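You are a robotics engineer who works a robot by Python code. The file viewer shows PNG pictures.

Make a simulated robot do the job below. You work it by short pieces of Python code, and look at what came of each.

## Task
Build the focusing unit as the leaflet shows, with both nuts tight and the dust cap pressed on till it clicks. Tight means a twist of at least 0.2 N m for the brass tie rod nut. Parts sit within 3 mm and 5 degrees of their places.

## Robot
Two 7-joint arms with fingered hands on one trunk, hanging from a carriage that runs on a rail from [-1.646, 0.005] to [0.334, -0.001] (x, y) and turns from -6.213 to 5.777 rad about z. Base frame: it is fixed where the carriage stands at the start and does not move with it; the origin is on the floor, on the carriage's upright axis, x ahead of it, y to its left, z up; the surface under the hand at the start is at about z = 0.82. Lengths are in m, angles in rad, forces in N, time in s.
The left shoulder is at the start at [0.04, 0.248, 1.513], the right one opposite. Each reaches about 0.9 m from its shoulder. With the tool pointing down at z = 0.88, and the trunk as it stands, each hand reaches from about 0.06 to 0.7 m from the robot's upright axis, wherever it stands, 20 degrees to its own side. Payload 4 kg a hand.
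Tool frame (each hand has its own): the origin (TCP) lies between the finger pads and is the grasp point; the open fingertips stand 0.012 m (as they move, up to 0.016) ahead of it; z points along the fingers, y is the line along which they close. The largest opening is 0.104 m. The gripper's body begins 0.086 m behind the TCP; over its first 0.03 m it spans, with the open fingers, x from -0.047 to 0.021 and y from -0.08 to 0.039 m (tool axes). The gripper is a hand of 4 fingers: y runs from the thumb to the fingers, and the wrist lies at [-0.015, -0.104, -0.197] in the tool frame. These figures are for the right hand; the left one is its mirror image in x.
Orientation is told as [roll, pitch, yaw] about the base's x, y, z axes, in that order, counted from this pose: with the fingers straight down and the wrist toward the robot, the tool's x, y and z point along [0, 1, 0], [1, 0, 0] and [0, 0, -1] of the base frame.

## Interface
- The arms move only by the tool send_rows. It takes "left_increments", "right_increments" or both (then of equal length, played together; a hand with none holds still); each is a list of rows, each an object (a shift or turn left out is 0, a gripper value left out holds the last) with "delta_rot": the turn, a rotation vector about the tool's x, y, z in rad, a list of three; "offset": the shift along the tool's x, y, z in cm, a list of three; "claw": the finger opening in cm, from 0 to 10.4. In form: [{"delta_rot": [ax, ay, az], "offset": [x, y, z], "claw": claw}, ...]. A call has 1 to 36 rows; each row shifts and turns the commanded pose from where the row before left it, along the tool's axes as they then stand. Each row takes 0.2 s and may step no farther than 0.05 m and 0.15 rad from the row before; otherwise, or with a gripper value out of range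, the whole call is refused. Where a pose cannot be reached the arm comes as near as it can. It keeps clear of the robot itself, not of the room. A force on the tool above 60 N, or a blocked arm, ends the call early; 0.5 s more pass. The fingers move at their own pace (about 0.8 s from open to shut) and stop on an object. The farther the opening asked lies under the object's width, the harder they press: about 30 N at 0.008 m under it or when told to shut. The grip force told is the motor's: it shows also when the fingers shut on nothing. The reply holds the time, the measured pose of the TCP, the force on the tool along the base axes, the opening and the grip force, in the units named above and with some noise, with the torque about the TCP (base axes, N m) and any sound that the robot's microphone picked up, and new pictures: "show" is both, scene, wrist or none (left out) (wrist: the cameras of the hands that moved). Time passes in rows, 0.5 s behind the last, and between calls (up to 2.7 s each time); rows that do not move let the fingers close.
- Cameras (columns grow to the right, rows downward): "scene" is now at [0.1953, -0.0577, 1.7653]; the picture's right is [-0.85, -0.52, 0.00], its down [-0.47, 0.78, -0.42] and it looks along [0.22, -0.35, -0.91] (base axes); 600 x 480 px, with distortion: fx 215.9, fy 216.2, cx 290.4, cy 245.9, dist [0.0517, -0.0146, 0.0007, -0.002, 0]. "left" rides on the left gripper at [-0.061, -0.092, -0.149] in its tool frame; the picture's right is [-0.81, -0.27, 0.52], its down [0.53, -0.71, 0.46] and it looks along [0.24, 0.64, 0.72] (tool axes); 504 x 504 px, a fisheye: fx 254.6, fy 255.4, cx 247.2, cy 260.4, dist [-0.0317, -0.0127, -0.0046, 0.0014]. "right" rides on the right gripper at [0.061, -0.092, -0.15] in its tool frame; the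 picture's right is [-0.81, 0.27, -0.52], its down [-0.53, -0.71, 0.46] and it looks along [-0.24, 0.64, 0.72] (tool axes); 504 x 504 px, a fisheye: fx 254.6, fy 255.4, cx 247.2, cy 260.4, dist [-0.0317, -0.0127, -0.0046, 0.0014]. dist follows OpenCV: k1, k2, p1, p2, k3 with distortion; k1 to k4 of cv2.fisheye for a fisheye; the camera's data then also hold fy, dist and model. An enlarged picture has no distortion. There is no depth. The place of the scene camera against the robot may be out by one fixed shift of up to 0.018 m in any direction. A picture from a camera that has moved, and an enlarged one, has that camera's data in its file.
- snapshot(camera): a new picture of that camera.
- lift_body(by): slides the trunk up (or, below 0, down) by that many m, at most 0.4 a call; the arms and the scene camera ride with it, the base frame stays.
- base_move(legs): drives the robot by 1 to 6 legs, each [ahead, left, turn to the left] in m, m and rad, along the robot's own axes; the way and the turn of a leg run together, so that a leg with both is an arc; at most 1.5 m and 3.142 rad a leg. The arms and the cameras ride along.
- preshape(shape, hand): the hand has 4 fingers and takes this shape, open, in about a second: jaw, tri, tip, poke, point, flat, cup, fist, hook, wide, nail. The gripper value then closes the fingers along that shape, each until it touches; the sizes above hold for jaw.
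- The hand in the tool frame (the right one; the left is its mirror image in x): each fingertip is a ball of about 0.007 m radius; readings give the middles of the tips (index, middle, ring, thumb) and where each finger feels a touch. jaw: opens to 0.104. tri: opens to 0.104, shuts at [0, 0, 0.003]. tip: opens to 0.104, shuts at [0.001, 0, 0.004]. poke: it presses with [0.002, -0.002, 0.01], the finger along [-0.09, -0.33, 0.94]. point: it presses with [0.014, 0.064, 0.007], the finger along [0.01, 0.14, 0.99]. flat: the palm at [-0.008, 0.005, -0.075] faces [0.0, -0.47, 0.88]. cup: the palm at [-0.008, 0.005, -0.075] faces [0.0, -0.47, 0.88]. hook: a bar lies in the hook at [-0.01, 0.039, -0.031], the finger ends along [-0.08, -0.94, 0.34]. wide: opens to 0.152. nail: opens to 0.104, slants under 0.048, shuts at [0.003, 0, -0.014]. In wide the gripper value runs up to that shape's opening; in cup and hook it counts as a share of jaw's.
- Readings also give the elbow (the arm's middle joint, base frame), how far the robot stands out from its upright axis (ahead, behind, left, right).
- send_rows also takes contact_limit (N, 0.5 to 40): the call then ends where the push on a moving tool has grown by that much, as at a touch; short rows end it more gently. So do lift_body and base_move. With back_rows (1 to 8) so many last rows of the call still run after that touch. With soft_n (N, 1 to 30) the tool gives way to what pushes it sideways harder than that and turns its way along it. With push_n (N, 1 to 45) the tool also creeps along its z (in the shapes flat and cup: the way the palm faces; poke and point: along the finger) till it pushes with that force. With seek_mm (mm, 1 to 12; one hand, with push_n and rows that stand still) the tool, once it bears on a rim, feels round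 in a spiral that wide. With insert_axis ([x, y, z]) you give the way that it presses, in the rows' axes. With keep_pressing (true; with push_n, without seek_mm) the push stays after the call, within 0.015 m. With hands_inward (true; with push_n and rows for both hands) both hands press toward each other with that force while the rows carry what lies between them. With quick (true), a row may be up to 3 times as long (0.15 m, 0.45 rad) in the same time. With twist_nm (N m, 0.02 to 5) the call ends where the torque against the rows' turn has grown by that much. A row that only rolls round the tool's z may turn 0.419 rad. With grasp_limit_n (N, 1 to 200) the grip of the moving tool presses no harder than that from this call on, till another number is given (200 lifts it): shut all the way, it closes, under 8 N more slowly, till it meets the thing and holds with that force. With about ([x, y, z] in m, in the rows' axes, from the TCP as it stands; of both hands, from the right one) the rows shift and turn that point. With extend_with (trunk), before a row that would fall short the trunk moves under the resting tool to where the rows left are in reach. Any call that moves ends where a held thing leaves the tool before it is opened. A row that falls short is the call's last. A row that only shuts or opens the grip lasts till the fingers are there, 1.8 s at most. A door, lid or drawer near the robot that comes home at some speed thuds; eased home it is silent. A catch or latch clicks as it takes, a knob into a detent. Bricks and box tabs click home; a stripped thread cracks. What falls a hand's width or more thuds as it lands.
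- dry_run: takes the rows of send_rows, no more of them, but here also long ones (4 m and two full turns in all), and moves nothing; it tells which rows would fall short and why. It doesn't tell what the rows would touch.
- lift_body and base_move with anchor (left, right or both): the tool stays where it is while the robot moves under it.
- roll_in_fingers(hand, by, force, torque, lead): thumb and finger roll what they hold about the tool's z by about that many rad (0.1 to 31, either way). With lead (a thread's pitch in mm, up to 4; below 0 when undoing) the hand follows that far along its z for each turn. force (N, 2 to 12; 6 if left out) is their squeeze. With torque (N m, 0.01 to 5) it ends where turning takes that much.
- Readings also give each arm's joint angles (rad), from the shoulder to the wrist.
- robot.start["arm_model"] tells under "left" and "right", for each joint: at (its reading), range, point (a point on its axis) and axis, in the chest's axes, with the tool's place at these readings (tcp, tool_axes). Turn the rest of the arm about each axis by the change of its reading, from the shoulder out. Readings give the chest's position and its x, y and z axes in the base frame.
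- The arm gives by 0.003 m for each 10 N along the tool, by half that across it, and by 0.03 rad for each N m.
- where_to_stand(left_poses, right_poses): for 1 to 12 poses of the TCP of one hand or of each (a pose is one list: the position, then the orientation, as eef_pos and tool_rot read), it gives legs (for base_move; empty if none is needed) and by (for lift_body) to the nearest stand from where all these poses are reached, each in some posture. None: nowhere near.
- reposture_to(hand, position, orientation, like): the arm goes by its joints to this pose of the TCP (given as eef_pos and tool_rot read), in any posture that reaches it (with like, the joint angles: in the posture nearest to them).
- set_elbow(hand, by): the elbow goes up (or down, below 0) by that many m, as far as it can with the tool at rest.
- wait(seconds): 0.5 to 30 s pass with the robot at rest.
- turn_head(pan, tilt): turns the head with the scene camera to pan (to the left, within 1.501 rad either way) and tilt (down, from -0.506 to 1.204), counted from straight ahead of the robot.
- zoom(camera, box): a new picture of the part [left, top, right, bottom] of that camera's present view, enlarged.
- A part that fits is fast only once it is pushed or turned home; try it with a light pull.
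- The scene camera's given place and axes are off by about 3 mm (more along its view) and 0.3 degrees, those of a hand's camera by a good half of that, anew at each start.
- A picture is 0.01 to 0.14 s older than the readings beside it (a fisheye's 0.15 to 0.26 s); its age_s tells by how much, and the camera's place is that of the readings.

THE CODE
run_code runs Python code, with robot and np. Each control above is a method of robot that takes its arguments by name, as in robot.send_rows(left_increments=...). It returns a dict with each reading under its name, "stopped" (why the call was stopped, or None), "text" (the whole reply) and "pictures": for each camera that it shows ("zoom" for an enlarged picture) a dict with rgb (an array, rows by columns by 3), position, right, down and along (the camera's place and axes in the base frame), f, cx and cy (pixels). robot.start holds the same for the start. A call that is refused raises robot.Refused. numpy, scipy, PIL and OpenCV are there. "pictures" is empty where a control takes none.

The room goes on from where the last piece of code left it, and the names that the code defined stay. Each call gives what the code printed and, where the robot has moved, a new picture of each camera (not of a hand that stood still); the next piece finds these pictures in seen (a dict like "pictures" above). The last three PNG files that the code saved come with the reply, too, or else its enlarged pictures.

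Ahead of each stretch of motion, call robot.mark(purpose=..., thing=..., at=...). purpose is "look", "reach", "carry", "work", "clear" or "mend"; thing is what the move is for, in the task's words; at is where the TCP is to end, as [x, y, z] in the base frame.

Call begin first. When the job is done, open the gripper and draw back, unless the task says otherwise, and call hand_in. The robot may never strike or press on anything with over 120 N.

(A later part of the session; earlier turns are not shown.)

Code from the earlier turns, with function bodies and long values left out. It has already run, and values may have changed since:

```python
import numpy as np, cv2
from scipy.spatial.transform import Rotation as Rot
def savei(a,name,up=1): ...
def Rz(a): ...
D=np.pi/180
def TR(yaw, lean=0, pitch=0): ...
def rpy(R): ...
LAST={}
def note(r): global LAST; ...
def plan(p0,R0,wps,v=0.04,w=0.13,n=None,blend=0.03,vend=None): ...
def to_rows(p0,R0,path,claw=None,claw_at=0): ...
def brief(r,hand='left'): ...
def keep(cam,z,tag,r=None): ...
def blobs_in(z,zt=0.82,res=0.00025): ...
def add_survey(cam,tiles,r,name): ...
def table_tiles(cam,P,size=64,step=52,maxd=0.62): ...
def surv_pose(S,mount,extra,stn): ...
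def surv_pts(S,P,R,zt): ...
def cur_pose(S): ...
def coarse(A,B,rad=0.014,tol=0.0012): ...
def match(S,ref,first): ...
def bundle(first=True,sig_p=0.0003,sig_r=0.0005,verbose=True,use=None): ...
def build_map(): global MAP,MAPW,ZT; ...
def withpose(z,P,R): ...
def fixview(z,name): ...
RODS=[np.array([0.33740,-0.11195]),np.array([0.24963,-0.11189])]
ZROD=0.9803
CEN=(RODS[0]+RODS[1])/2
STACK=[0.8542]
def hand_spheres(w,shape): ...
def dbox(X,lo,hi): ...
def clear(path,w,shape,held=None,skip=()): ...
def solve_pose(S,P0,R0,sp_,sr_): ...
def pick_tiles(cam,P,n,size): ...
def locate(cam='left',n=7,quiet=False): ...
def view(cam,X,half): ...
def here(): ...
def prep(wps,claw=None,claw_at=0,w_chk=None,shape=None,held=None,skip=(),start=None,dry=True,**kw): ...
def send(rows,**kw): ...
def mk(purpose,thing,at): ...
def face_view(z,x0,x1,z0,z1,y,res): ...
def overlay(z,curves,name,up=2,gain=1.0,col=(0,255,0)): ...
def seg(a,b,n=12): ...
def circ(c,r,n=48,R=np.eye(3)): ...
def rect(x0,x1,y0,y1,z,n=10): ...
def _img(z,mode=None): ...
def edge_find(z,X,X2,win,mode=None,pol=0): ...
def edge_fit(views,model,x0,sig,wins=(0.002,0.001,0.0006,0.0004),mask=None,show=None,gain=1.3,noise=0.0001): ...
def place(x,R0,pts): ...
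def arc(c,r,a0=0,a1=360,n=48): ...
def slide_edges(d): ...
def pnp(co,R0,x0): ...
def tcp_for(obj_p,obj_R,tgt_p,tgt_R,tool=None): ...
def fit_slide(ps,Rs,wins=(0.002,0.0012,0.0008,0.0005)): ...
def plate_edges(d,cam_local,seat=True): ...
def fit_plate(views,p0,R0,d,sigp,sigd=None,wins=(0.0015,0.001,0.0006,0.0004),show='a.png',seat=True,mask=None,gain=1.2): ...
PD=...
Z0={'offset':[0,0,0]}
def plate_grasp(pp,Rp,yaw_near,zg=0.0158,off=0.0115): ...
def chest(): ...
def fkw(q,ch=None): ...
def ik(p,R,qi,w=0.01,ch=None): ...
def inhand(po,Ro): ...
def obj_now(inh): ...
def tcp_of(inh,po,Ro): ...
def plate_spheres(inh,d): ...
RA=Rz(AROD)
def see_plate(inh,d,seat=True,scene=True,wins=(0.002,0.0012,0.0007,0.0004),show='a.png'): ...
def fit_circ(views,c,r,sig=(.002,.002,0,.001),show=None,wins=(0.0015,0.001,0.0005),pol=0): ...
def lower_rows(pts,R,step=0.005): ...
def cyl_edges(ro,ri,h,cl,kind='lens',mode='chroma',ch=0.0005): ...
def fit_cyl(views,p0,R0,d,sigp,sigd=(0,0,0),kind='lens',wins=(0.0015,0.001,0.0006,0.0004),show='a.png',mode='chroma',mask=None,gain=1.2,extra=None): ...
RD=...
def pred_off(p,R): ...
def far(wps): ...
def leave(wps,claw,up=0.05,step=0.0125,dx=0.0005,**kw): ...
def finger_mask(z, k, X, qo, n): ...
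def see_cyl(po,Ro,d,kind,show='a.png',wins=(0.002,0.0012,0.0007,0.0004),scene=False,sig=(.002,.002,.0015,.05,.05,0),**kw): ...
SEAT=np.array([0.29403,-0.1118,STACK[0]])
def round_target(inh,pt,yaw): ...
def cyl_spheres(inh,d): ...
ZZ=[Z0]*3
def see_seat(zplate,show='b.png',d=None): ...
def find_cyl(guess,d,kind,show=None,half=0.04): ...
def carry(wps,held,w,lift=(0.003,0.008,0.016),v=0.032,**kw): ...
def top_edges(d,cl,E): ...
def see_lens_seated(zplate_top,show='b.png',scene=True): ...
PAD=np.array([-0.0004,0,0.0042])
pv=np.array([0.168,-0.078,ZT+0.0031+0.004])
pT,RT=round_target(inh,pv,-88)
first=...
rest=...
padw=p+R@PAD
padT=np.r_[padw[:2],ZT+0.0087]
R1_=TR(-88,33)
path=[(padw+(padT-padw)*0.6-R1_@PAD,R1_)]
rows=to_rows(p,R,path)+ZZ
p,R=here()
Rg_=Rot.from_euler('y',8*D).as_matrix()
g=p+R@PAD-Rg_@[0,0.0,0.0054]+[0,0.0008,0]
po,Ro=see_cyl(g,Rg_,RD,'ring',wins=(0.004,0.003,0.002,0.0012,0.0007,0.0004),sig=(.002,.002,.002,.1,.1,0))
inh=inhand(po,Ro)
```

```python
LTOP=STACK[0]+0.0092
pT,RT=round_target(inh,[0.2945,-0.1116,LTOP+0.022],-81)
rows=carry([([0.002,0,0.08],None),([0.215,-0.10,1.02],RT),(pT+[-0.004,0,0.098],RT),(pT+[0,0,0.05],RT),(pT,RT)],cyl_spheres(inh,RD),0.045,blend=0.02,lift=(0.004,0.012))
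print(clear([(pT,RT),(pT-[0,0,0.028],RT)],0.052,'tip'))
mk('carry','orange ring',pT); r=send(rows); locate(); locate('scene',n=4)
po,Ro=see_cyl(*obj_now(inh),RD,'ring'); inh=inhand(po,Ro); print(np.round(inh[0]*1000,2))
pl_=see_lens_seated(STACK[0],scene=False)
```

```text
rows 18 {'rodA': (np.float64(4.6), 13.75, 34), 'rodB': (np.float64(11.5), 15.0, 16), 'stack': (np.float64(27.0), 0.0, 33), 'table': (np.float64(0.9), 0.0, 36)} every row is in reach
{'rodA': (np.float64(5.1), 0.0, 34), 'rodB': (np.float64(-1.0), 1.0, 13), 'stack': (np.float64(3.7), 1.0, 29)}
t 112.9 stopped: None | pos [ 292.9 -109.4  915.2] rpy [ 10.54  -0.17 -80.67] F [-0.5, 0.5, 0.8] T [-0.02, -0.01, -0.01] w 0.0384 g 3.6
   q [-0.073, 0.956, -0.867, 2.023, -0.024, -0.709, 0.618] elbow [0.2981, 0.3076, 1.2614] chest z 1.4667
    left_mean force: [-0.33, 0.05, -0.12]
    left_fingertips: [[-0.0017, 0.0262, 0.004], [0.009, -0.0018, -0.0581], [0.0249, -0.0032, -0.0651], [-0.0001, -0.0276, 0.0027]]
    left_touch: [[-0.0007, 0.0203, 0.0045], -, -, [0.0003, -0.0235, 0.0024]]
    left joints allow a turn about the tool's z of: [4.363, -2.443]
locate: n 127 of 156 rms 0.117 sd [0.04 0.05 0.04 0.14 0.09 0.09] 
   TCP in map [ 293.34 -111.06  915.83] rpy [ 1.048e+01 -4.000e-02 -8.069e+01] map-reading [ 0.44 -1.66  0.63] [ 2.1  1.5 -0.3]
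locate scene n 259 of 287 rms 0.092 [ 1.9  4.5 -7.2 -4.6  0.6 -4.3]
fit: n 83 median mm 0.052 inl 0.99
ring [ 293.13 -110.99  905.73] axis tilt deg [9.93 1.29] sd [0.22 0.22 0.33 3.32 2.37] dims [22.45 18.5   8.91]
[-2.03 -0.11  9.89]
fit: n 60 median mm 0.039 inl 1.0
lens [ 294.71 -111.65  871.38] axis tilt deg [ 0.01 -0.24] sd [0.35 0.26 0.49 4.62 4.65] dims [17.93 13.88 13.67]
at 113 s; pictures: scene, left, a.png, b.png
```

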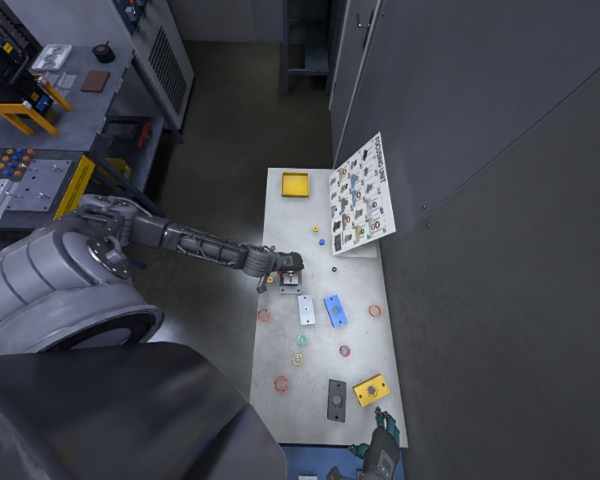

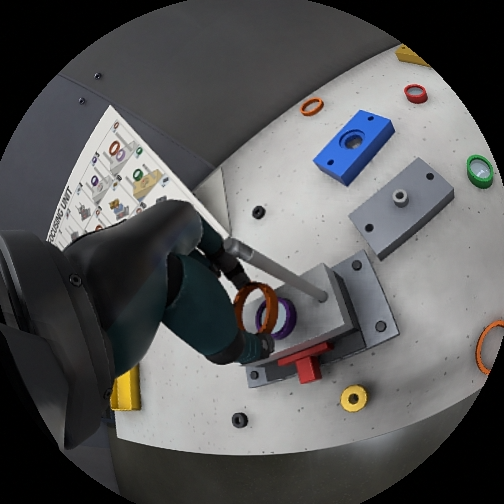

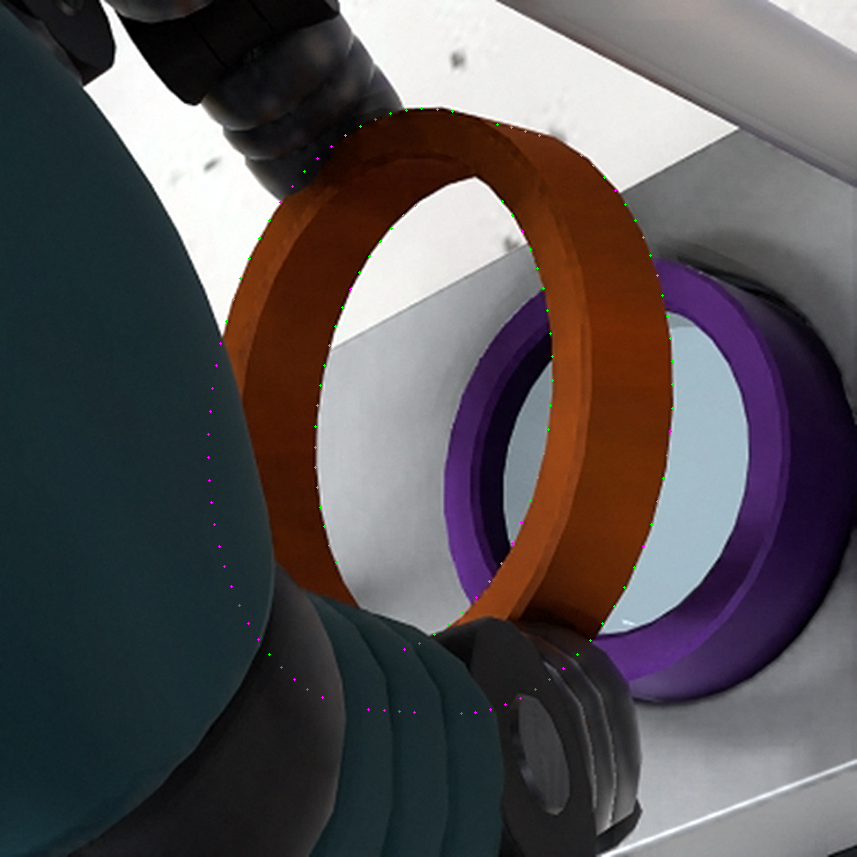

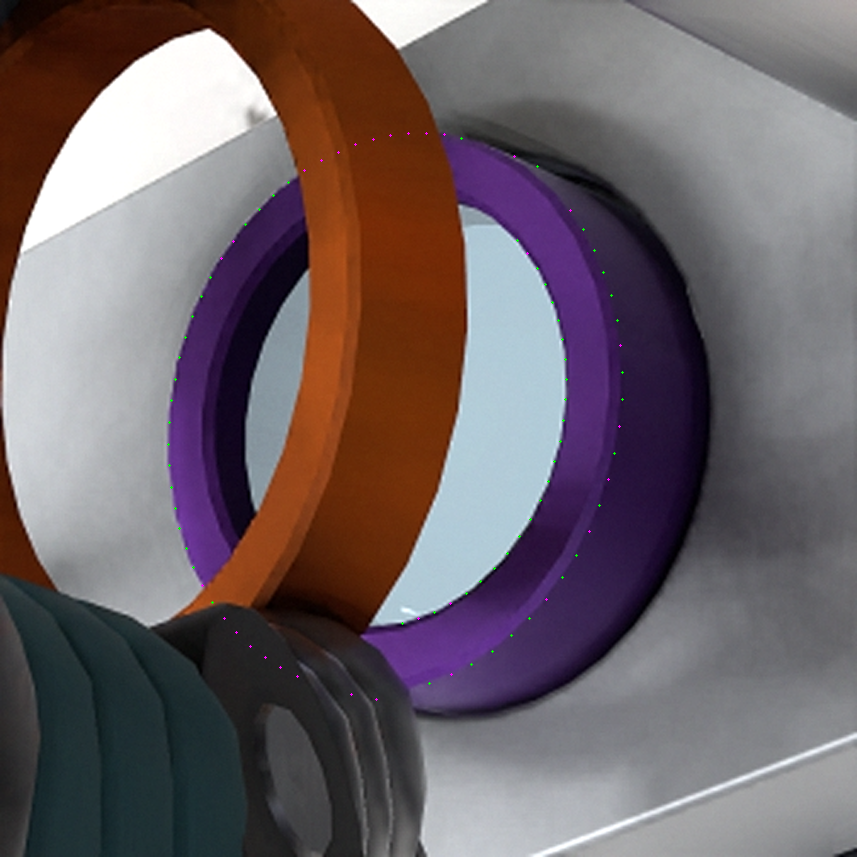

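```python
LC=np.array([0.29473,-0.11165,0.8851]); p,R=here()
pT=p+(LC+[0.0005,0,0.0045]-po)
rows=lower_rows([(pT+[0,0,0.010],0.004),(pT+[0,0,0.002],0.004),(pT,0.002)],R)
mk('carry','orange ring',pT); r=send(rows+ZZ,contact_limit=3); locate()
po,Ro=see_cyl(*obj_now(inh),RD,'ring',sig=(.002,.002,.002,.1,.1,0)); inh=inhand(po,Ro); print(np.round(inh[0]*1000,2),'off',np.round((po-LC)*1000,2))
```

```text
t 115.0 stopped: None | pos [ 295.4 -110.9  898.9] rpy [ 10.54  -0.17 -80.67] F [-0.5, 0.1, 0.0] T [-0.03, -0.02, 0.02] w 0.0397 g 3.5
   q [-0.068, 0.925, -0.873, 1.965, -0.038, -0.675, 0.613] elbow [0.295, 0.3025, 1.2527] chest z 1.4667
    left_mean force: [-0.05, -0.1, -0.34]
    left_fingertips: [[0.0004, 0.0261, 0.0041], [0.0092, -0.0034, -0.0548], [0.0248, -0.0048, -0.0626], [0.0008, -0.0292, 0.0039]]
    left_touch: [[-0.0016, 0.0208, 0.0033], -, -, [0.0013, -0.0227, 0.0034]]
    left joints allow a turn about the tool's z of: [4.363, -2.269]
locate: n 128 of 161 rms 0.076 sd [0.03 0.04 0.03 0.11 0.08 0.07] 
   TCP in map [ 296.03 -112.43  899.72] rpy [ 1.047e+01 -3.000e-02 -8.068e+01] map-reading [ 0.63 -1.53  0.82] [ 2.3  1.7 -0.1]
fit: n 90 median mm 0.051 inl 0.99
ring [ 295.75 -112.22  889.53] axis tilt deg [10.04  1.24] sd [0.23 0.23 0.35 3.34 2.24] dims [22.45 18.5   8.91]
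[-2.09 -0.25  9.97] off [ 1.02 -0.57  4.43]
at 115 s; pictures: scene, left, a.png
```

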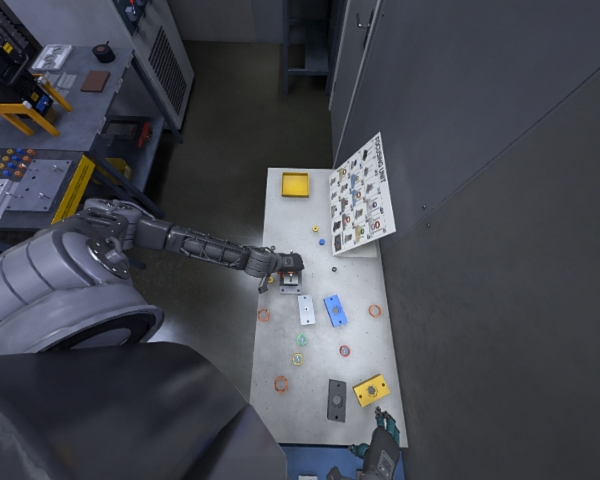

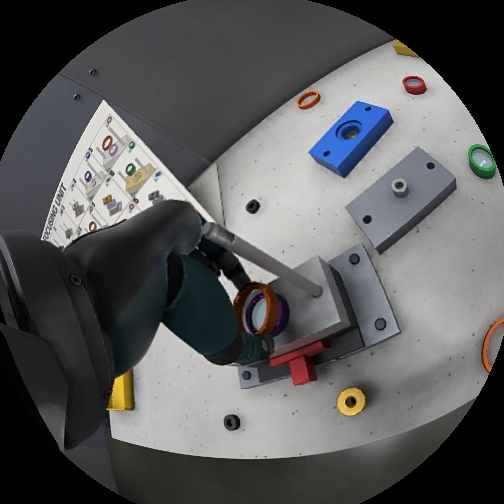

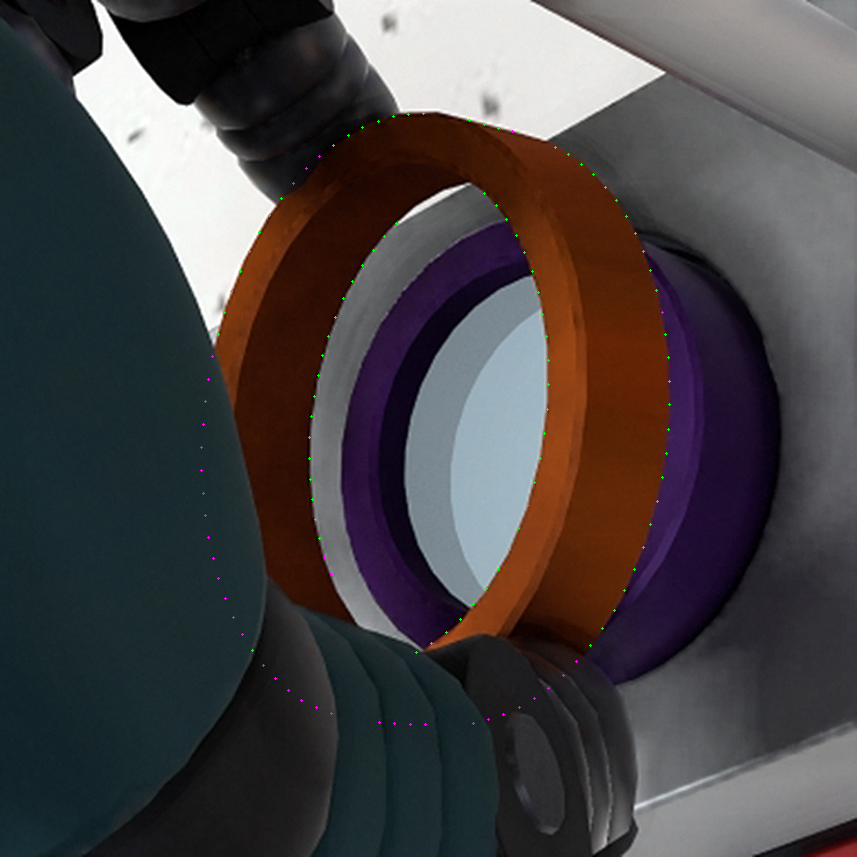

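```python
p,R=here()
rows=lower_rows([(p+[-0.0004,0.0005,-0.0035],0.0013),(p+[-0.0013,0.0005,-0.0055],0.001),(p+[-0.0013,0.0005,-0.0100],0.0013)],R)
mk('carry','orange ring',p+[-0.001,0.0005,-0.01]); r=send(rows+ZZ,contact_limit=3); locate()
def ring_top(d,cl,E): return [E[0],E[1],E[2],E[3],E[4]]
po,Ro=see_cyl(*obj_now(inh),RD,'ring',sig=(.002,.002,.002,.1,.1,0),wins=(0.003,0.002,0.0012,0.0007,0.0004),extra=ring_top); print('off',np.round((po-LC)*1000,2))
```

```text
t 118.1 stopped: None | pos [ 293.6 -110.3  889.8] rpy [ 10.54  -0.17 -80.67] F [0.7, 0.3, -0.1] T [0.03, -0.02, 0.02] w 0.0404 g 4.1
   q [-0.054, 0.913, -0.899, 1.93, -0.063, -0.656, 0.635] elbow [0.2928, 0.2985, 1.2513] chest z 1.4675
    left_mean force: [-0.25, 0.05, -0.37]
    left_fingertips: [[0.0004, 0.0261, 0.0041], [0.0091, -0.0028, -0.0553], [0.0251, -0.0049, -0.0635], [0.0004, -0.0284, 0.0029]]
    left_touch: [[-0.0011, 0.0218, 0.0042], -, -, [-0.0007, -0.0223, 0.003]]
    left joints allow a turn about the tool's z of: [4.363, -2.269]
locate: n 101 of 125 rms 0.071 sd [0.03 0.05 0.04 0.1  0.1  0.09] 
   TCP in map [ 295.23 -112.16  889.79] rpy [ 1.047e+01 -4.000e-02 -8.067e+01] map-reading [ 1.63 -1.86 -0.01] [2.1 1.6 0.1]
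fit: n 70 median mm 0.026 inl 0.99
ring [ 294.45 -111.78  879.86] axis tilt deg [10.01  1.12] sd [0.16 0.16 0.24 3.05 2.74] dims [22.45 18.5   8.91]
off [-0.28 -0.13 -5.24]
at 118 s; pictures: scene, left, a.png
```

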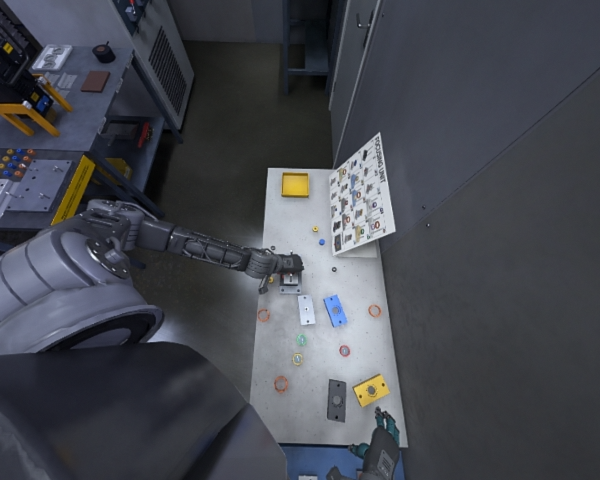

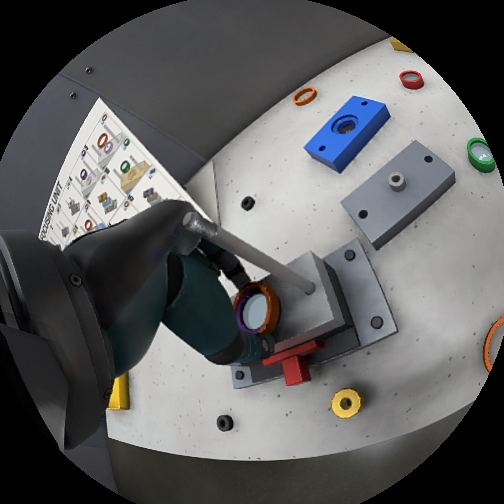

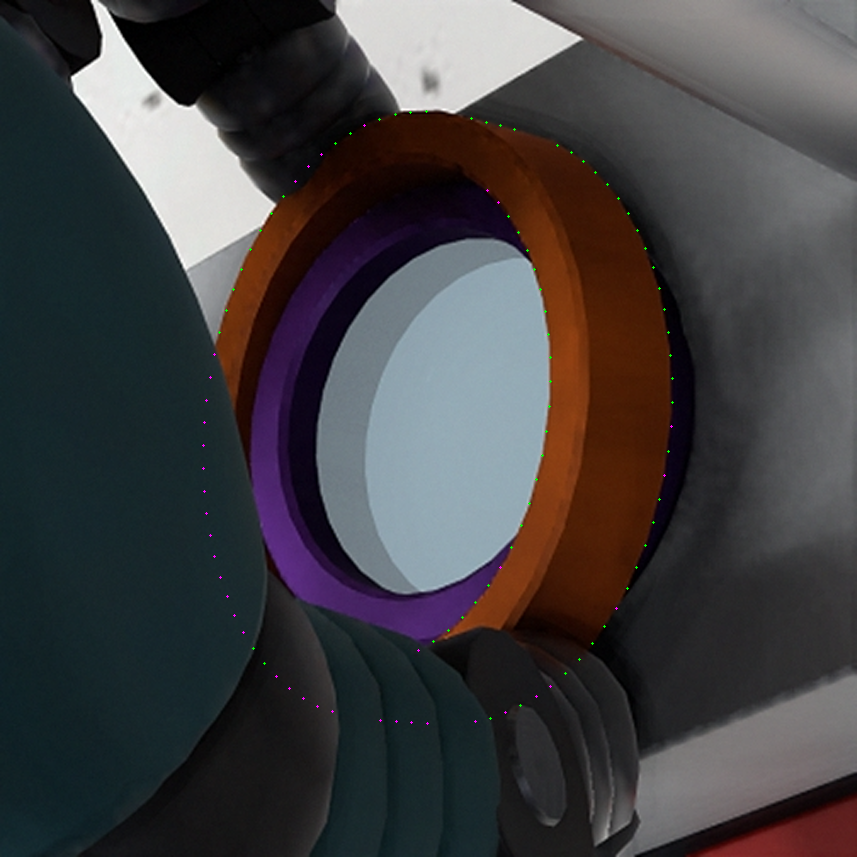

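```python
locate('scene',n=4)
def find_plate(guess,a,d=None,seat=True,show=None):
    d=PD if d is None else d
    z=view('scene',np.r_[guess,ZT+0.01],0.085)
    return fit_plate([z],np.r_[guess,ZT],Rz(a*D),d,[.004,.004,0,0,0,.05],wins=(0.004,0.003,0.002,0.001,0.0006),seat=seat,show=show)[:2]
pBl,RBl=find_plate([0.150,-0.288],19.3,show='b.png')
pg,Rg=plate_grasp(pBl,RBl,-90); p,R=here()
rows=leave([([0,0,0.112],None),([0.255,-0.185,1.005],TR(-76,4)),(pg+[0.01,0.01,0.10],Rg),(pg+[0,0,0.06],Rg)],0.058,blend=0.02,up=0.04,dx=0.0)
mk('clear','orange ring',p+[0,0,0.112]); r=send(rows)
mk('reach','blue plate',pg); r=note(robot.preshape(shape='jaw',hand='left')); locate(); locate('scene',n=4)
pBl,RBl,_=fit_plate([view('left',pBl+[0,0,0.015],0.065)],pBl,RBl,PD,[.002,.002,0,0,0,.02],mask=finger_mask,show='a.png')
zl_=view('scene',SEAT+[0,0,0.005],0.04); savei(zl_['rgb'],'b.png',1.5)
zl2_=view('left',SEAT+[0,0,0.0],0.035); savei(zl2_['rgb'],'c.png',1.5)
```

```text
locate scene n 262 of 289 rms 0.094 [ 1.9  4.6 -7.2 -4.7  0.6 -4.3]
fit: n 240 median mm 0.169 inl 0.78
plate [ 149.39 -286.88  820.56] ypr [19.02  0.    0.  ] sd [0.02 0.03 0.   0.   0.   1.2 ] dims [53.58 27.59 21.56 43.79  4.63 18.56]
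rows 18 {'rodA': (np.float64(4.3), 0.0, 34), 'rodB': (np.float64(-0.1), 0.0, 13), 'stack': (np.float64(6.4), 0.0, 29)} every row is in reach
t 122.6 stopped: None | pos [ 138.1 -290.   895.2] rpy [-2.300e-01 -6.000e-02 -7.128e+01] F [-0.9, -0.3, -0.4] T [0.0, -0.01, -0.01] w 0.058 g 0.1
   q [0.129, 0.318, -1.042, 1.681, -0.155, -0.96, 0.757] elbow [0.2049, 0.15, 1.1582] chest z 1.4676
    left_fingertips: [[-0.0005, 0.036, 0.0038], [0.0091, -0.0041, -0.0475], [0.0252, -0.0061, -0.0558], [0.0002, -0.0376, 0.003]]
    left joints allow a turn about the tool's z of: [3.84, -1.047]
locate: n 98 of 110 rms 0.065 sd [0.06 0.07 0.06 0.26 0.21 0.1 ] 
   TCP in map [ 139.67 -290.24  895.53] rpy [ -0.23  -0.08 -71.23] map-reading [ 1.27 -0.74  0.63] [-0.4 -0.2  0.8]
locate scene n 251 of 279 rms 0.095 [ 1.9  4.6 -7.2 -4.6  0.6 -4.3]
fit: n 194 median mm 0.103 inl 0.97
plate [ 149.24 -286.72  820.56] ypr [19.04  0.    0.  ] sd [0.03 0.02 0.   0.   0.   0.76] dims [53.58 27.59 21.56 43.79  4.63 18.56]
at 124 s; pictures: scene, left, a.png, b.png, c.png
```

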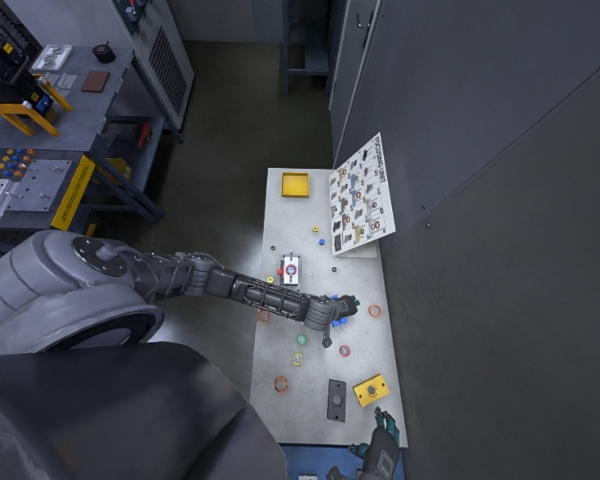

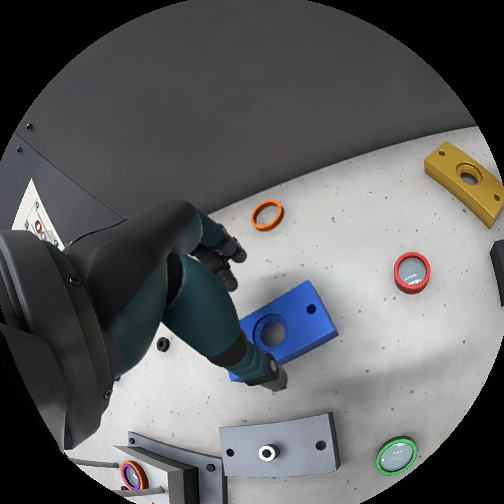

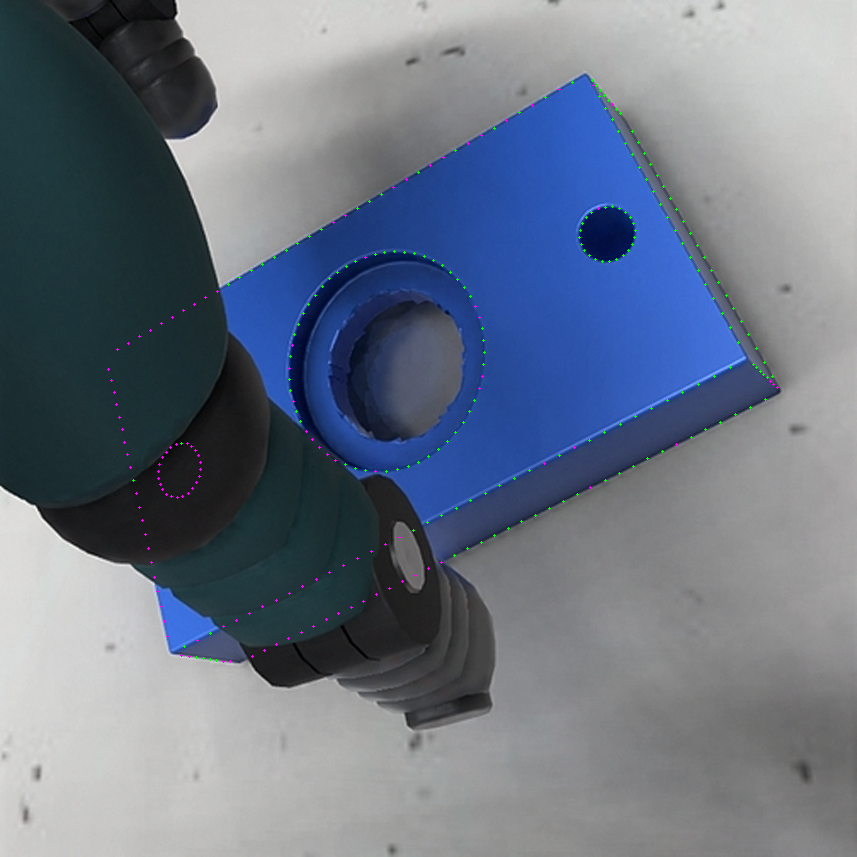

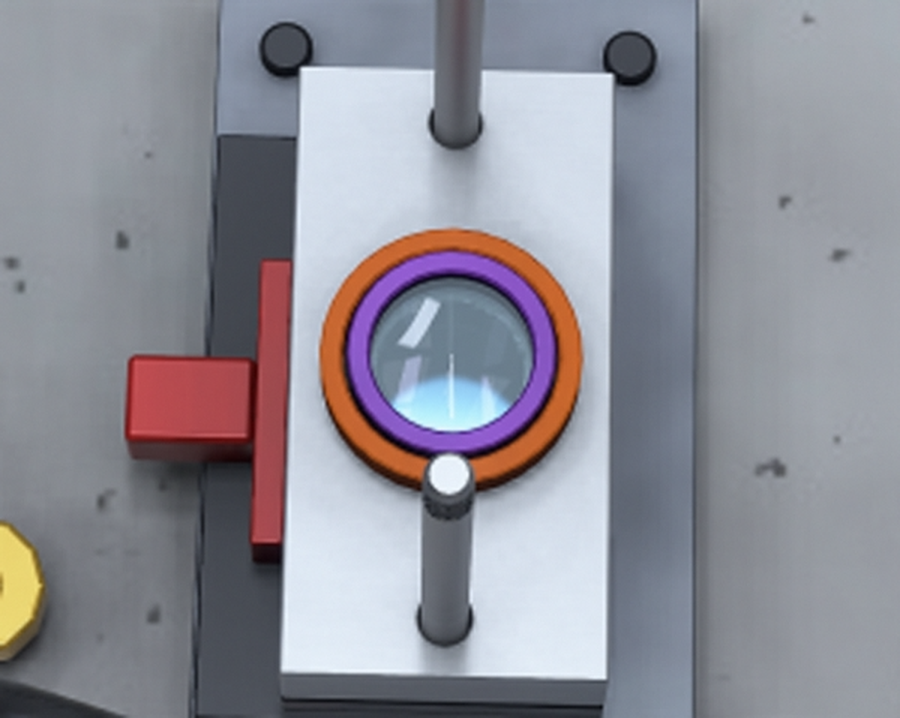

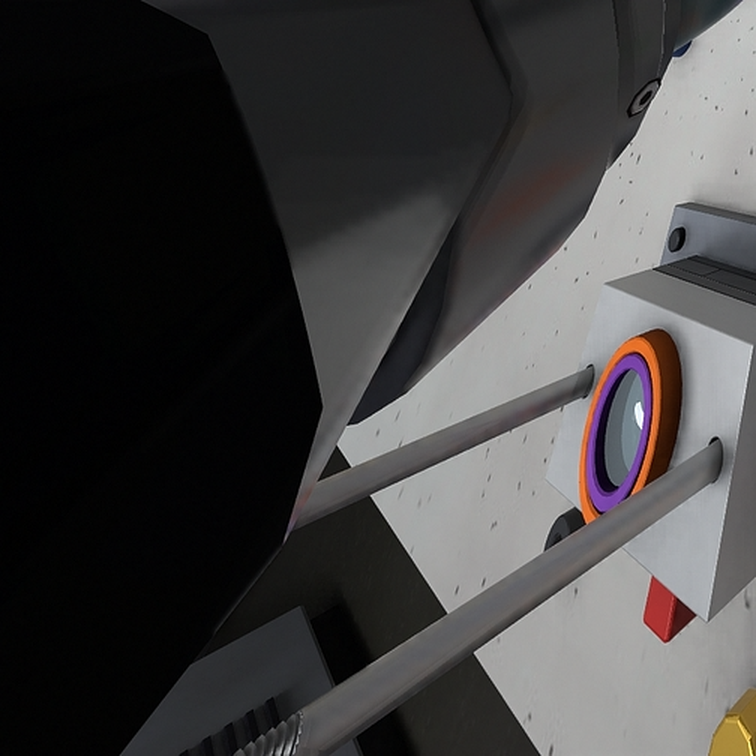

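```python
def grab_plate(pp,Rp,name,d=None,yaw_near=-90,seat=True,zg=0.0158,off=0.0115,claw=0.072):
    d=PD if d is None else d
    pg,Rg=plate_grasp(pp,Rp,yaw_near,zg,off); p,R=here()
    rows=prep([(pg+[0,0,min(0.025,(p[2]-pg[2])*0.6)],Rg),(pg,Rg)],claw=claw,v=0.016)
    mk('reach',name,pg); r=send(rows+[Z0,{'claw':0.0},Z0],grasp_limit_n=30); locate()
    a,b,_=fit_plate([view('left',pp+[0,0,0.015],0.06)],pp,Rp,d,[.002,.002,0.0003,0.005,0.005,.03],wins=(0.003,0.002,0.001,0.0006,0.0004),mask=finger_mask,seat=seat,show='b.png')
    inh=inhand(a,b); print('in hand',np.round(inh[0]*1000,2)); return inh
inh=grab_plate(pBl,RBl,'blue plate')
def sag(inh,deg=2.0):
    Q=Rot.from_euler('y',-deg*D).as_matrix(); c=np.array([0.011,0,0.003])
    s=np.sign((TR(-90)@Q@[1,0,0])[2]); Q=Q if s<0 else Q.T
    return (c+Q@(inh[0]-c)+[0,0,0.0003],Q@inh[1])
ok=LAST['left_gripper_force']>20 and abs(inh[0][0]-0.0115)<0.003
if ok:
    inh=sag(inh); pT,RT=tcp_of(inh,np.r_[CEN,ZROD+0.0045],RA); print(np.round(rpy(RT)/D,2))
    rows=carry([([0.003,-0.002,0.07],None),(pT+[-0.06,-0.075,0.016],RT),(pT+[-0.005,-0.008,0.016],RT),(pT,RT)],plate_spheres(inh,PD),0.055,blend=0.022,lift=(0.005,0.016),v=0.035)
```

```text
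rows 6 clear {'table': (np.float64(5.8), 6.0, 29)} every row is in reach
t 126.8 stopped: None | pos [ 138.1 -291.2  835. ] rpy [  0.34  -0.23 -70.76] F [-0.1, -1.0, -1.2] T [0.03, 0.02, -0.07] w 0.0442 g 29.9
   q [0.117, 0.251, -1.04, 1.466, -0.239, -0.806, 0.812] elbow [0.1855, 0.1387, 1.1511] chest z 1.4676
    left_mean force: [0.02, -0.22, -0.08]
    left_fingertips: [[-0.0048, 0.0297, 0.0038], [0.0118, 0.0301, 0.0037], [0.0281, 0.0303, 0.0003], [-0.0011, -0.0348, 0.0031]]
    left_touch: [[-0.0046, 0.0267, 0.0041], [0.0109, 0.0257, 0.0038], [0.0274, 0.0252, 0.0003], [-0.0013, -0.0297, 0.0027]]
    left joints allow a turn about the tool's z of: [0.873, -0.873]
locate: n 67 of 74 rms 0.067 sd [0.06 0.06 0.05 0.25 0.25 0.16] 
   TCP in map [ 139.43 -290.93  836.86] rpy [  0.27  -0.22 -70.76] map-reading [1.33 0.27 1.86] [-0.2  1.3  0. ]
fit: n 187 median mm 0.038 inl 0.97
plate [ 148.26 -284.85  821.1 ] ypr [20.6   0.08  0.05] sd [0.04 0.04 0.06 1.17 1.17 0.6 ] dims [53.58 27.59 21.56 43.79  4.63 18.56]
in hand [10.27 -2.89 15.8 ]
[  2.35  -0.26 -91.39]
rows 16 {'rodA': (np.float64(2.4), 13.0, 125), 'rodB': (np.float64(2.6), 13.0, 48), 'table': (np.float64(-1.6), 0.0, 129)} every row is in reach
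at 127 s; pictures: scene, left, b.png
```

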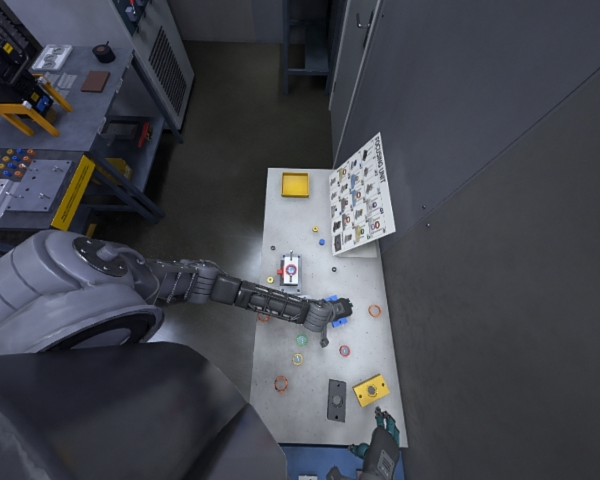

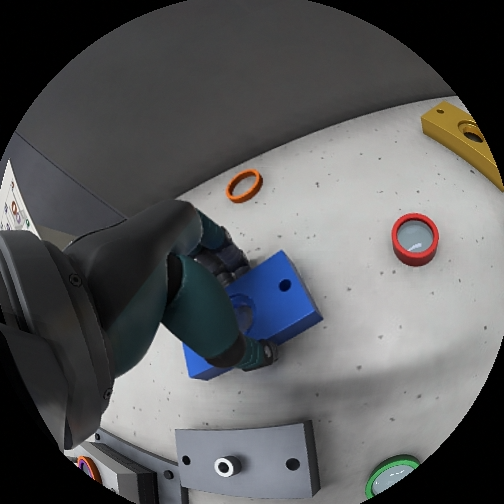

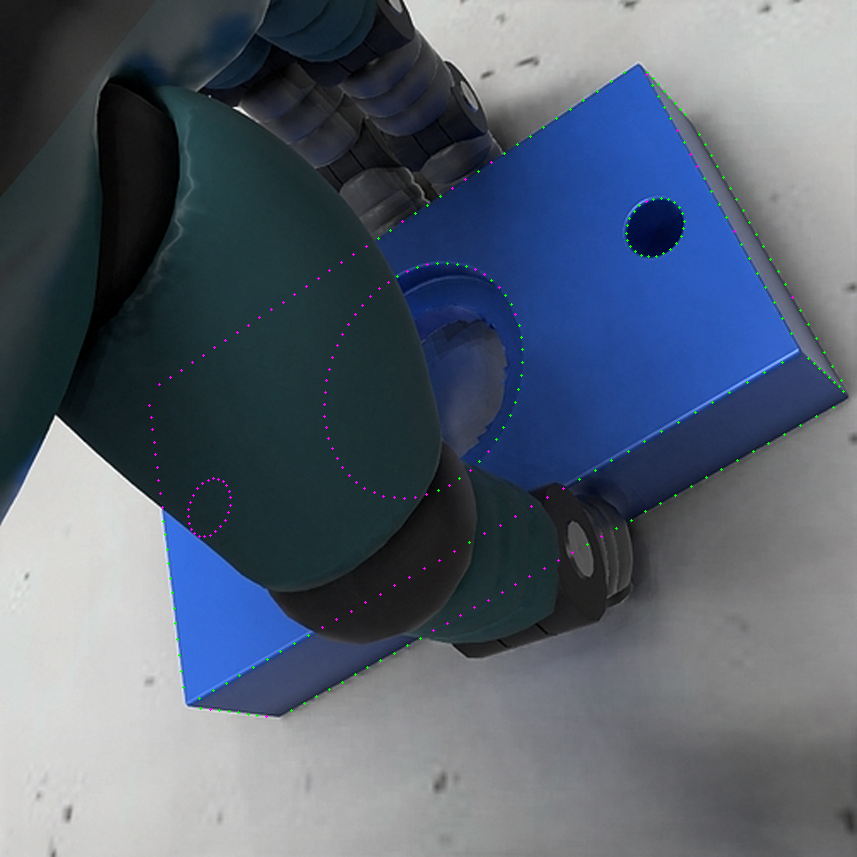

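```python
pT,RT=tcp_of(inh,np.r_[CEN,ZROD+0.006],RA)
rows=carry([([0.003,-0.002,0.07],None),(pT+[-0.06,-0.075,0.016],RT),(pT+[-0.005,-0.008,0.016],RT),(pT,RT)],plate_spheres(inh,PD),0.055,blend=0.022,lift=(0.005,0.016),v=0.035)
mk('carry','blue plate',pT); r=send(rows); locate()
def see_plate(inh,d,seat=True,wins=(0.003,0.002,0.0012,0.0007,0.0004),show='a.png'):
    po,Ro=obj_now(inh); V=[view('left',po+[0,0,0.012],0.062)]
    po2,Ro2,_=fit_plate(V,po,Ro,d,[.002,.002,0.002,0.03,0.03,.03],wins=wins,seat=seat,show=show,mask=finger_mask)
    print('  holes - rods mm',[np.round((po2+Ro2@[s*d[3],0,0])[:2]*1000-RODS[k]*1000,2) for k,s in ((0,np.sign(Ro2[0,0])),(1,-np.sign(Ro2[0,0])))],'over tips',round((po2[2]-ZROD)*1000,2),'shift from expected',np.round((po2-po)*1000,2))
    return po2,Ro2
po,Ro=see_plate(inh,PD); inh=inhand(po,Ro)
```

```text
rows 16 {'rodA': (np.float64(3.9), 13.0, 125), 'rodB': (np.float64(4.1), 13.0, 48), 'table': (np.float64(-1.6), 0.0, 129)} every row is in reach
t 130.1 stopped: None | pos [ 281.2 -112.6 1002.9] rpy [  2.18   0.   -91.44] F [-0.2, -0.2, -3.3] T [-0.01, 0.04, 0.0] w 0.0416 g 30.2
   q [0.105, 1.197, -0.906, 2.224, 0.494, -0.646, 0.363] elbow [0.3465, 0.3122, 1.3326] chest z 1.468
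    left_mean force: [0.5, -0.04, -2.94]
    left_fingertips: [[-0.0076, 0.0289, 0.0044], [0.0101, 0.03, 0.0041], [0.0265, 0.0305, 0.0013], [0.0011, -0.0346, 0.0026]]
    left_touch: [[-0.0067, 0.025, 0.0044], [0.01, 0.0251, 0.0043], [0.027, 0.0248, 0.0014], [-0.0005, -0.0313, 0.0029]]
    left joints allow a turn about the tool's z of: [4.189, -2.443]
locate: n 202 of 262 rms 0.084 sd [0.04 0.04 0.03 0.1  0.06 0.05] 
   TCP in map [ 282.6  -114.18 1003.44] rpy [ 2.070e+00 -7.000e-02 -9.137e+01] map-reading [ 1.4  -1.58  0.54] [-1.2  1.8  1.4]
fit: n 171 median mm 0.027 inl 0.99
plate [ 293.26 -111.48  987.08] ypr [-1.25  0.76 -0.1 ] sd [0.03 0.05 0.06 1.45 1.02 0.62] dims [53.58 27.59 21.56 43.79  4.63 18.56]
  holes - rods mm [array([-0.37, -0.48]), array([-0.15,  1.37])] over tips 6.78 shift from expected [ 0.19  0.08 -0.66]
at 130 s; pictures: scene, left, a.png
```

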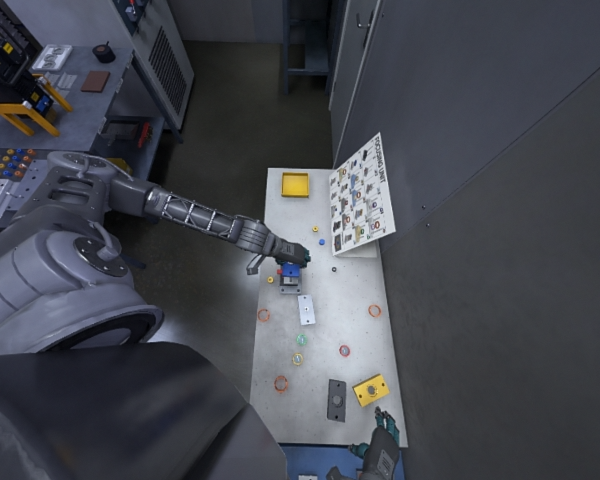

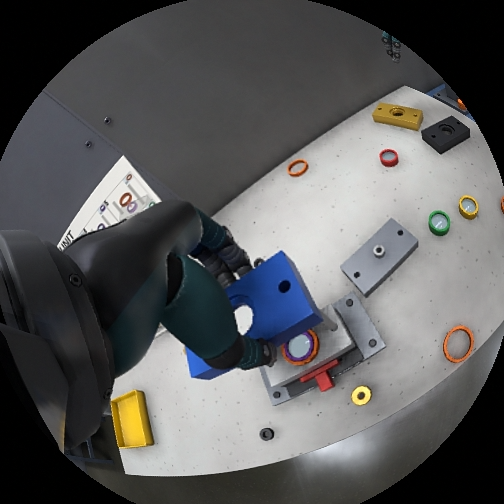

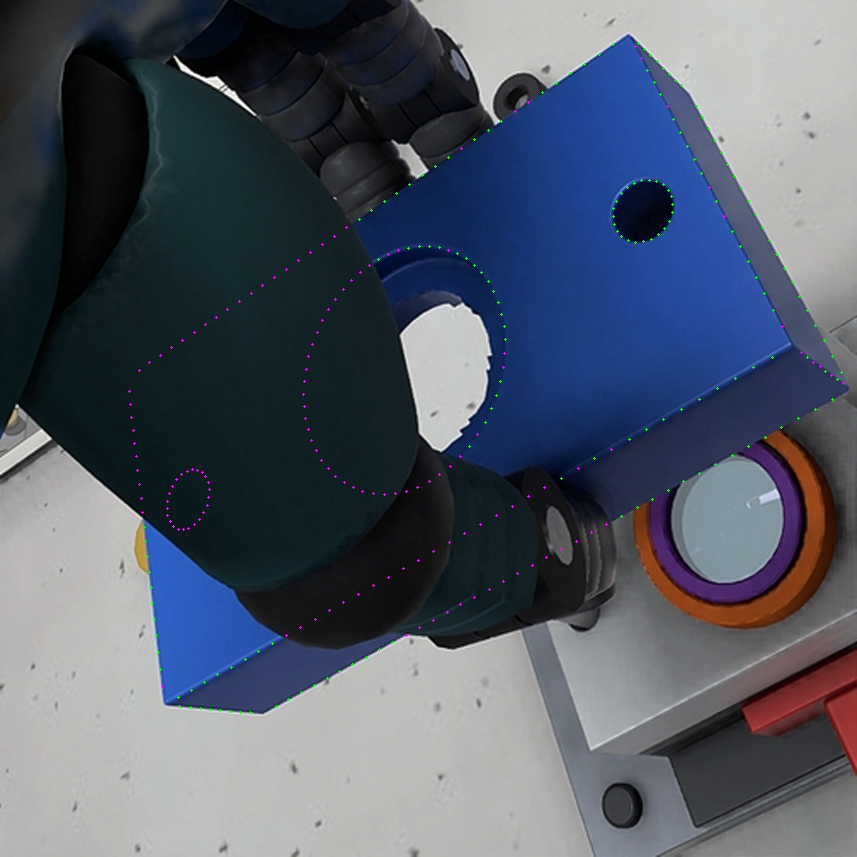

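```python
def lower_plate(inh,name,zb,xy_end=(0,0),over=0.0015):
    pT,RT=tcp_of(inh,np.r_[CEN,ZROD+0.001],RA); p,R=here()
    pE=pT+[xy_end[0],xy_end[1],zb-over-(ZROD+0.001)]; mid=np.r_[pE[:2],min(pE[2]+0.012,pT[2]-0.008)]
    rows=lower_rows([(pT+[0,0,max(0,(p[2]-pT[2])*0.35)],0.0015),(pT-[0,0,0.005],0.002),(mid,0.005),(pE,0.003)],RT); print(len(rows))
    mk('carry',name,pE); r=send(rows+[Z0]*min(3,36-len(rows)),contact_limit=7); locate(); return r
r=lower_plate(inh,'blue plate',STACK[0],(0.0003,0.0))
po,Ro=see_plate(inh,PD); print('gap',round((po[2]-STACK[0])*1000,2))
```

```text
30
t 133.0 stopped: stopped in row 12 (left hand): the force on the tool changed by as much as was asked; the commanded pose now lies on the row's line, as far along as the tool got | pos [ 281.7 -114.8  978.9] rpy [  2.98   0.11 -90.47] F [-0.5, 2.0, -3.1] T [-0.01, 0.02, -0.08] w 0.0413 g 30.5
   q [0.077, 1.141, -0.913, 2.164, 0.421, -0.634, 0.379] elbow [0.3404, 0.3099, 1.3119] chest z 1.4679
    left_fingertips: [[-0.0076, 0.0289, 0.0044], [0.0119, 0.0291, 0.0042], [0.0261, 0.0291, -0.0005], [0.0001, -0.036, 0.0031]]
    left_touch: [[-0.0073, 0.0254, 0.0042], [0.0123, 0.0239, 0.0033], [0.0257, 0.0238, 0.0002], [0.0001, -0.0303, 0.0027]]
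    left joints allow a turn about the tool's z of: [4.189, -2.618]
    stopped in row 12 (left hand): the force on the tool changed by as much as was asked; the commanded pose now lies on the row's line, as far along as the tool got
locate: n 194 of 248 rms 0.079 sd [0.04 0.04 0.03 0.1  0.06 0.05] 
   TCP in map [ 283.1  -115.35  979.25] rpy [ 2.950e+00  8.000e-02 -9.045e+01] map-reading [ 1.4  -0.55  0.35] [-0.7  0.6  0.4]
fit: n 174 median mm 0.021 inl 0.99
plate [ 293.51 -111.73  962.68] ypr [ 0.45  1.47 -0.21] sd [0.03 0.04 0.06 1.34 1.05 0.64] dims [53.58 27.59 21.56 43.79  4.63 18.56]
  holes - rods mm [array([-0.12,  0.56]), array([ 0.11, -0.19])] over tips -17.62 shift from expected [-0.45  0.7  -0.38]
gap 86.51
at 133 s; pictures: scene, left, a.png
```

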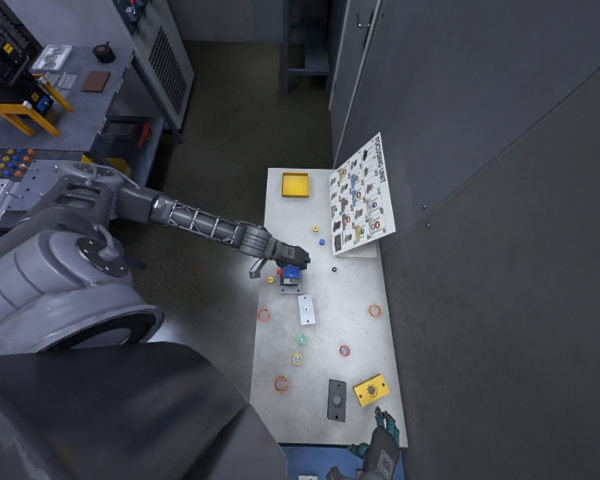

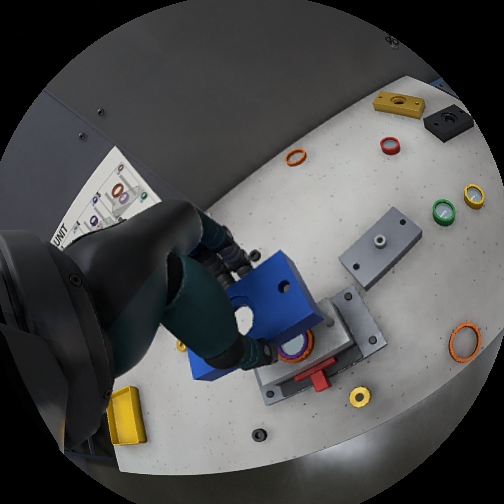

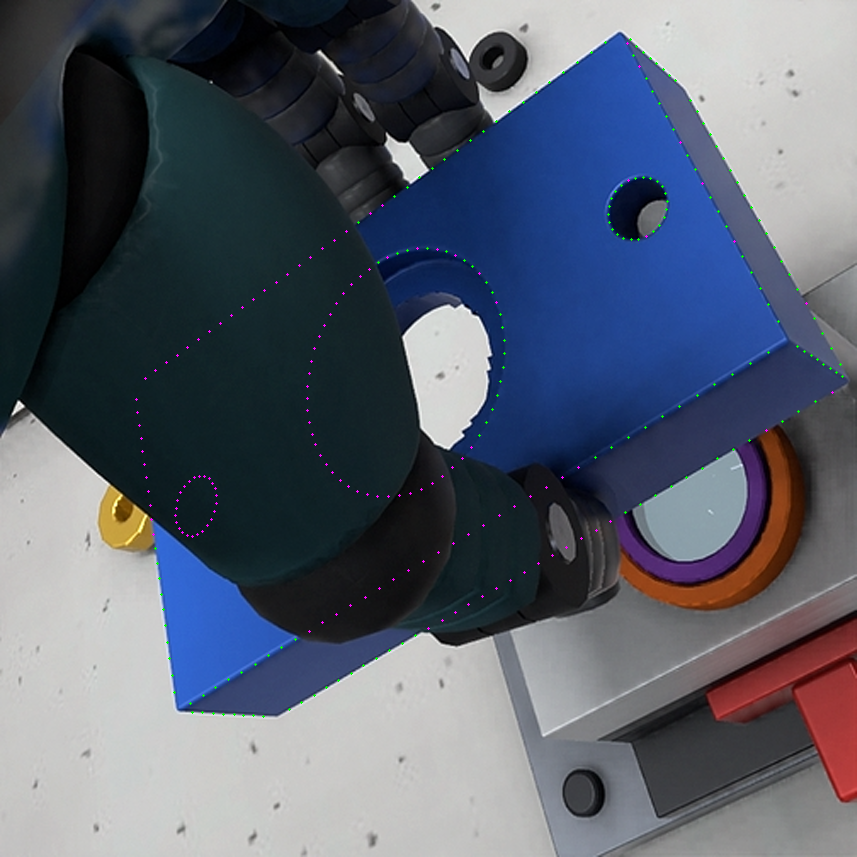

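```python
inh=inhand(po,Ro)
def slide_down(inh,name,zb,dxy=(0,0),pitch=0.0,over=0.0015,lim=8):
    po,Ro=obj_now(inh); Rt=RA@Rot.from_euler('y',pitch*D).as_matrix()
    pT,RT=tcp_of(inh,np.r_[CEN+dxy,po[2]-0.002],Rt); pE=pT+[0,0,zb-over-(po[2]-0.002)]
    rows=lower_rows([(pT,0.0012),(pE+[0,0,min(0.012,(pT[2]-pE[2])*0.9)],0.005),(pE,0.003)],RT)
    mk('carry',name,pE); r=send(rows+[Z0]*min(3,36-len(rows)),contact_limit=lim); locate(); return r
r=slide_down(inh,'blue plate',STACK[0],(0.0004,0.0009),0.5)
po,Ro=see_plate(inh,PD); print('gap',round((po[2]-STACK[0])*1000,2))
```

```text
t 138.1 stopped: None | pos [ 281.8 -114.4  891.8] rpy [  3.95   0.4  -90.99] F [-0.1, -1.1, -0.9] T [-0.08, -0.05, -0.11] w 0.0411 g 29.7
   q [0.044, 0.976, -0.965, 1.908, 0.312, -0.51, 0.323] elbow [0.3158, 0.2915, 1.2643] chest z 1.468
    left_mean force: [-0.07, -0.18, 0.46]
    left_fingertips: [[-0.0052, 0.029, 0.0041], [0.011, 0.0288, 0.0041], [0.0264, 0.0296, 0.0002], [-0.001, -0.0368, 0.0025]]
    left_touch: [[-0.0057, 0.0245, 0.0044], [0.0116, 0.0238, 0.0032], [0.0265, 0.0246, 0.0002], [-0.0015, -0.0311, 0.0035]]
    left joints allow a turn about the tool's z of: [4.014, -2.269]
locate: n 128 of 168 rms 0.076 sd [0.04 0.03 0.02 0.08 0.07 0.07] 
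   TCP in map [ 282.63 -115.22  892.96] rpy [  3.94   0.4  -90.93] map-reading [ 0.83 -0.82  1.16] [0.  0.2 1. ]
fit: n 170 median mm 0.038 inl 0.92
plate [ 293.46 -111.59  876.6 ] ypr [ 0.79 -0.15 -0.05] sd [0.04 0.04 0.07 1.52 1.14 0.57] dims [53.58 27.59 21.56 43.79  4.63 18.56]
  holes - rods mm [array([-0.15,  0.96]), array([ 0.05, -0.31])] over tips -103.7 shift from expected [0.11 0.01 0.01]
gap 0.44
at 138 s; pictures: scene, left, a.png
```

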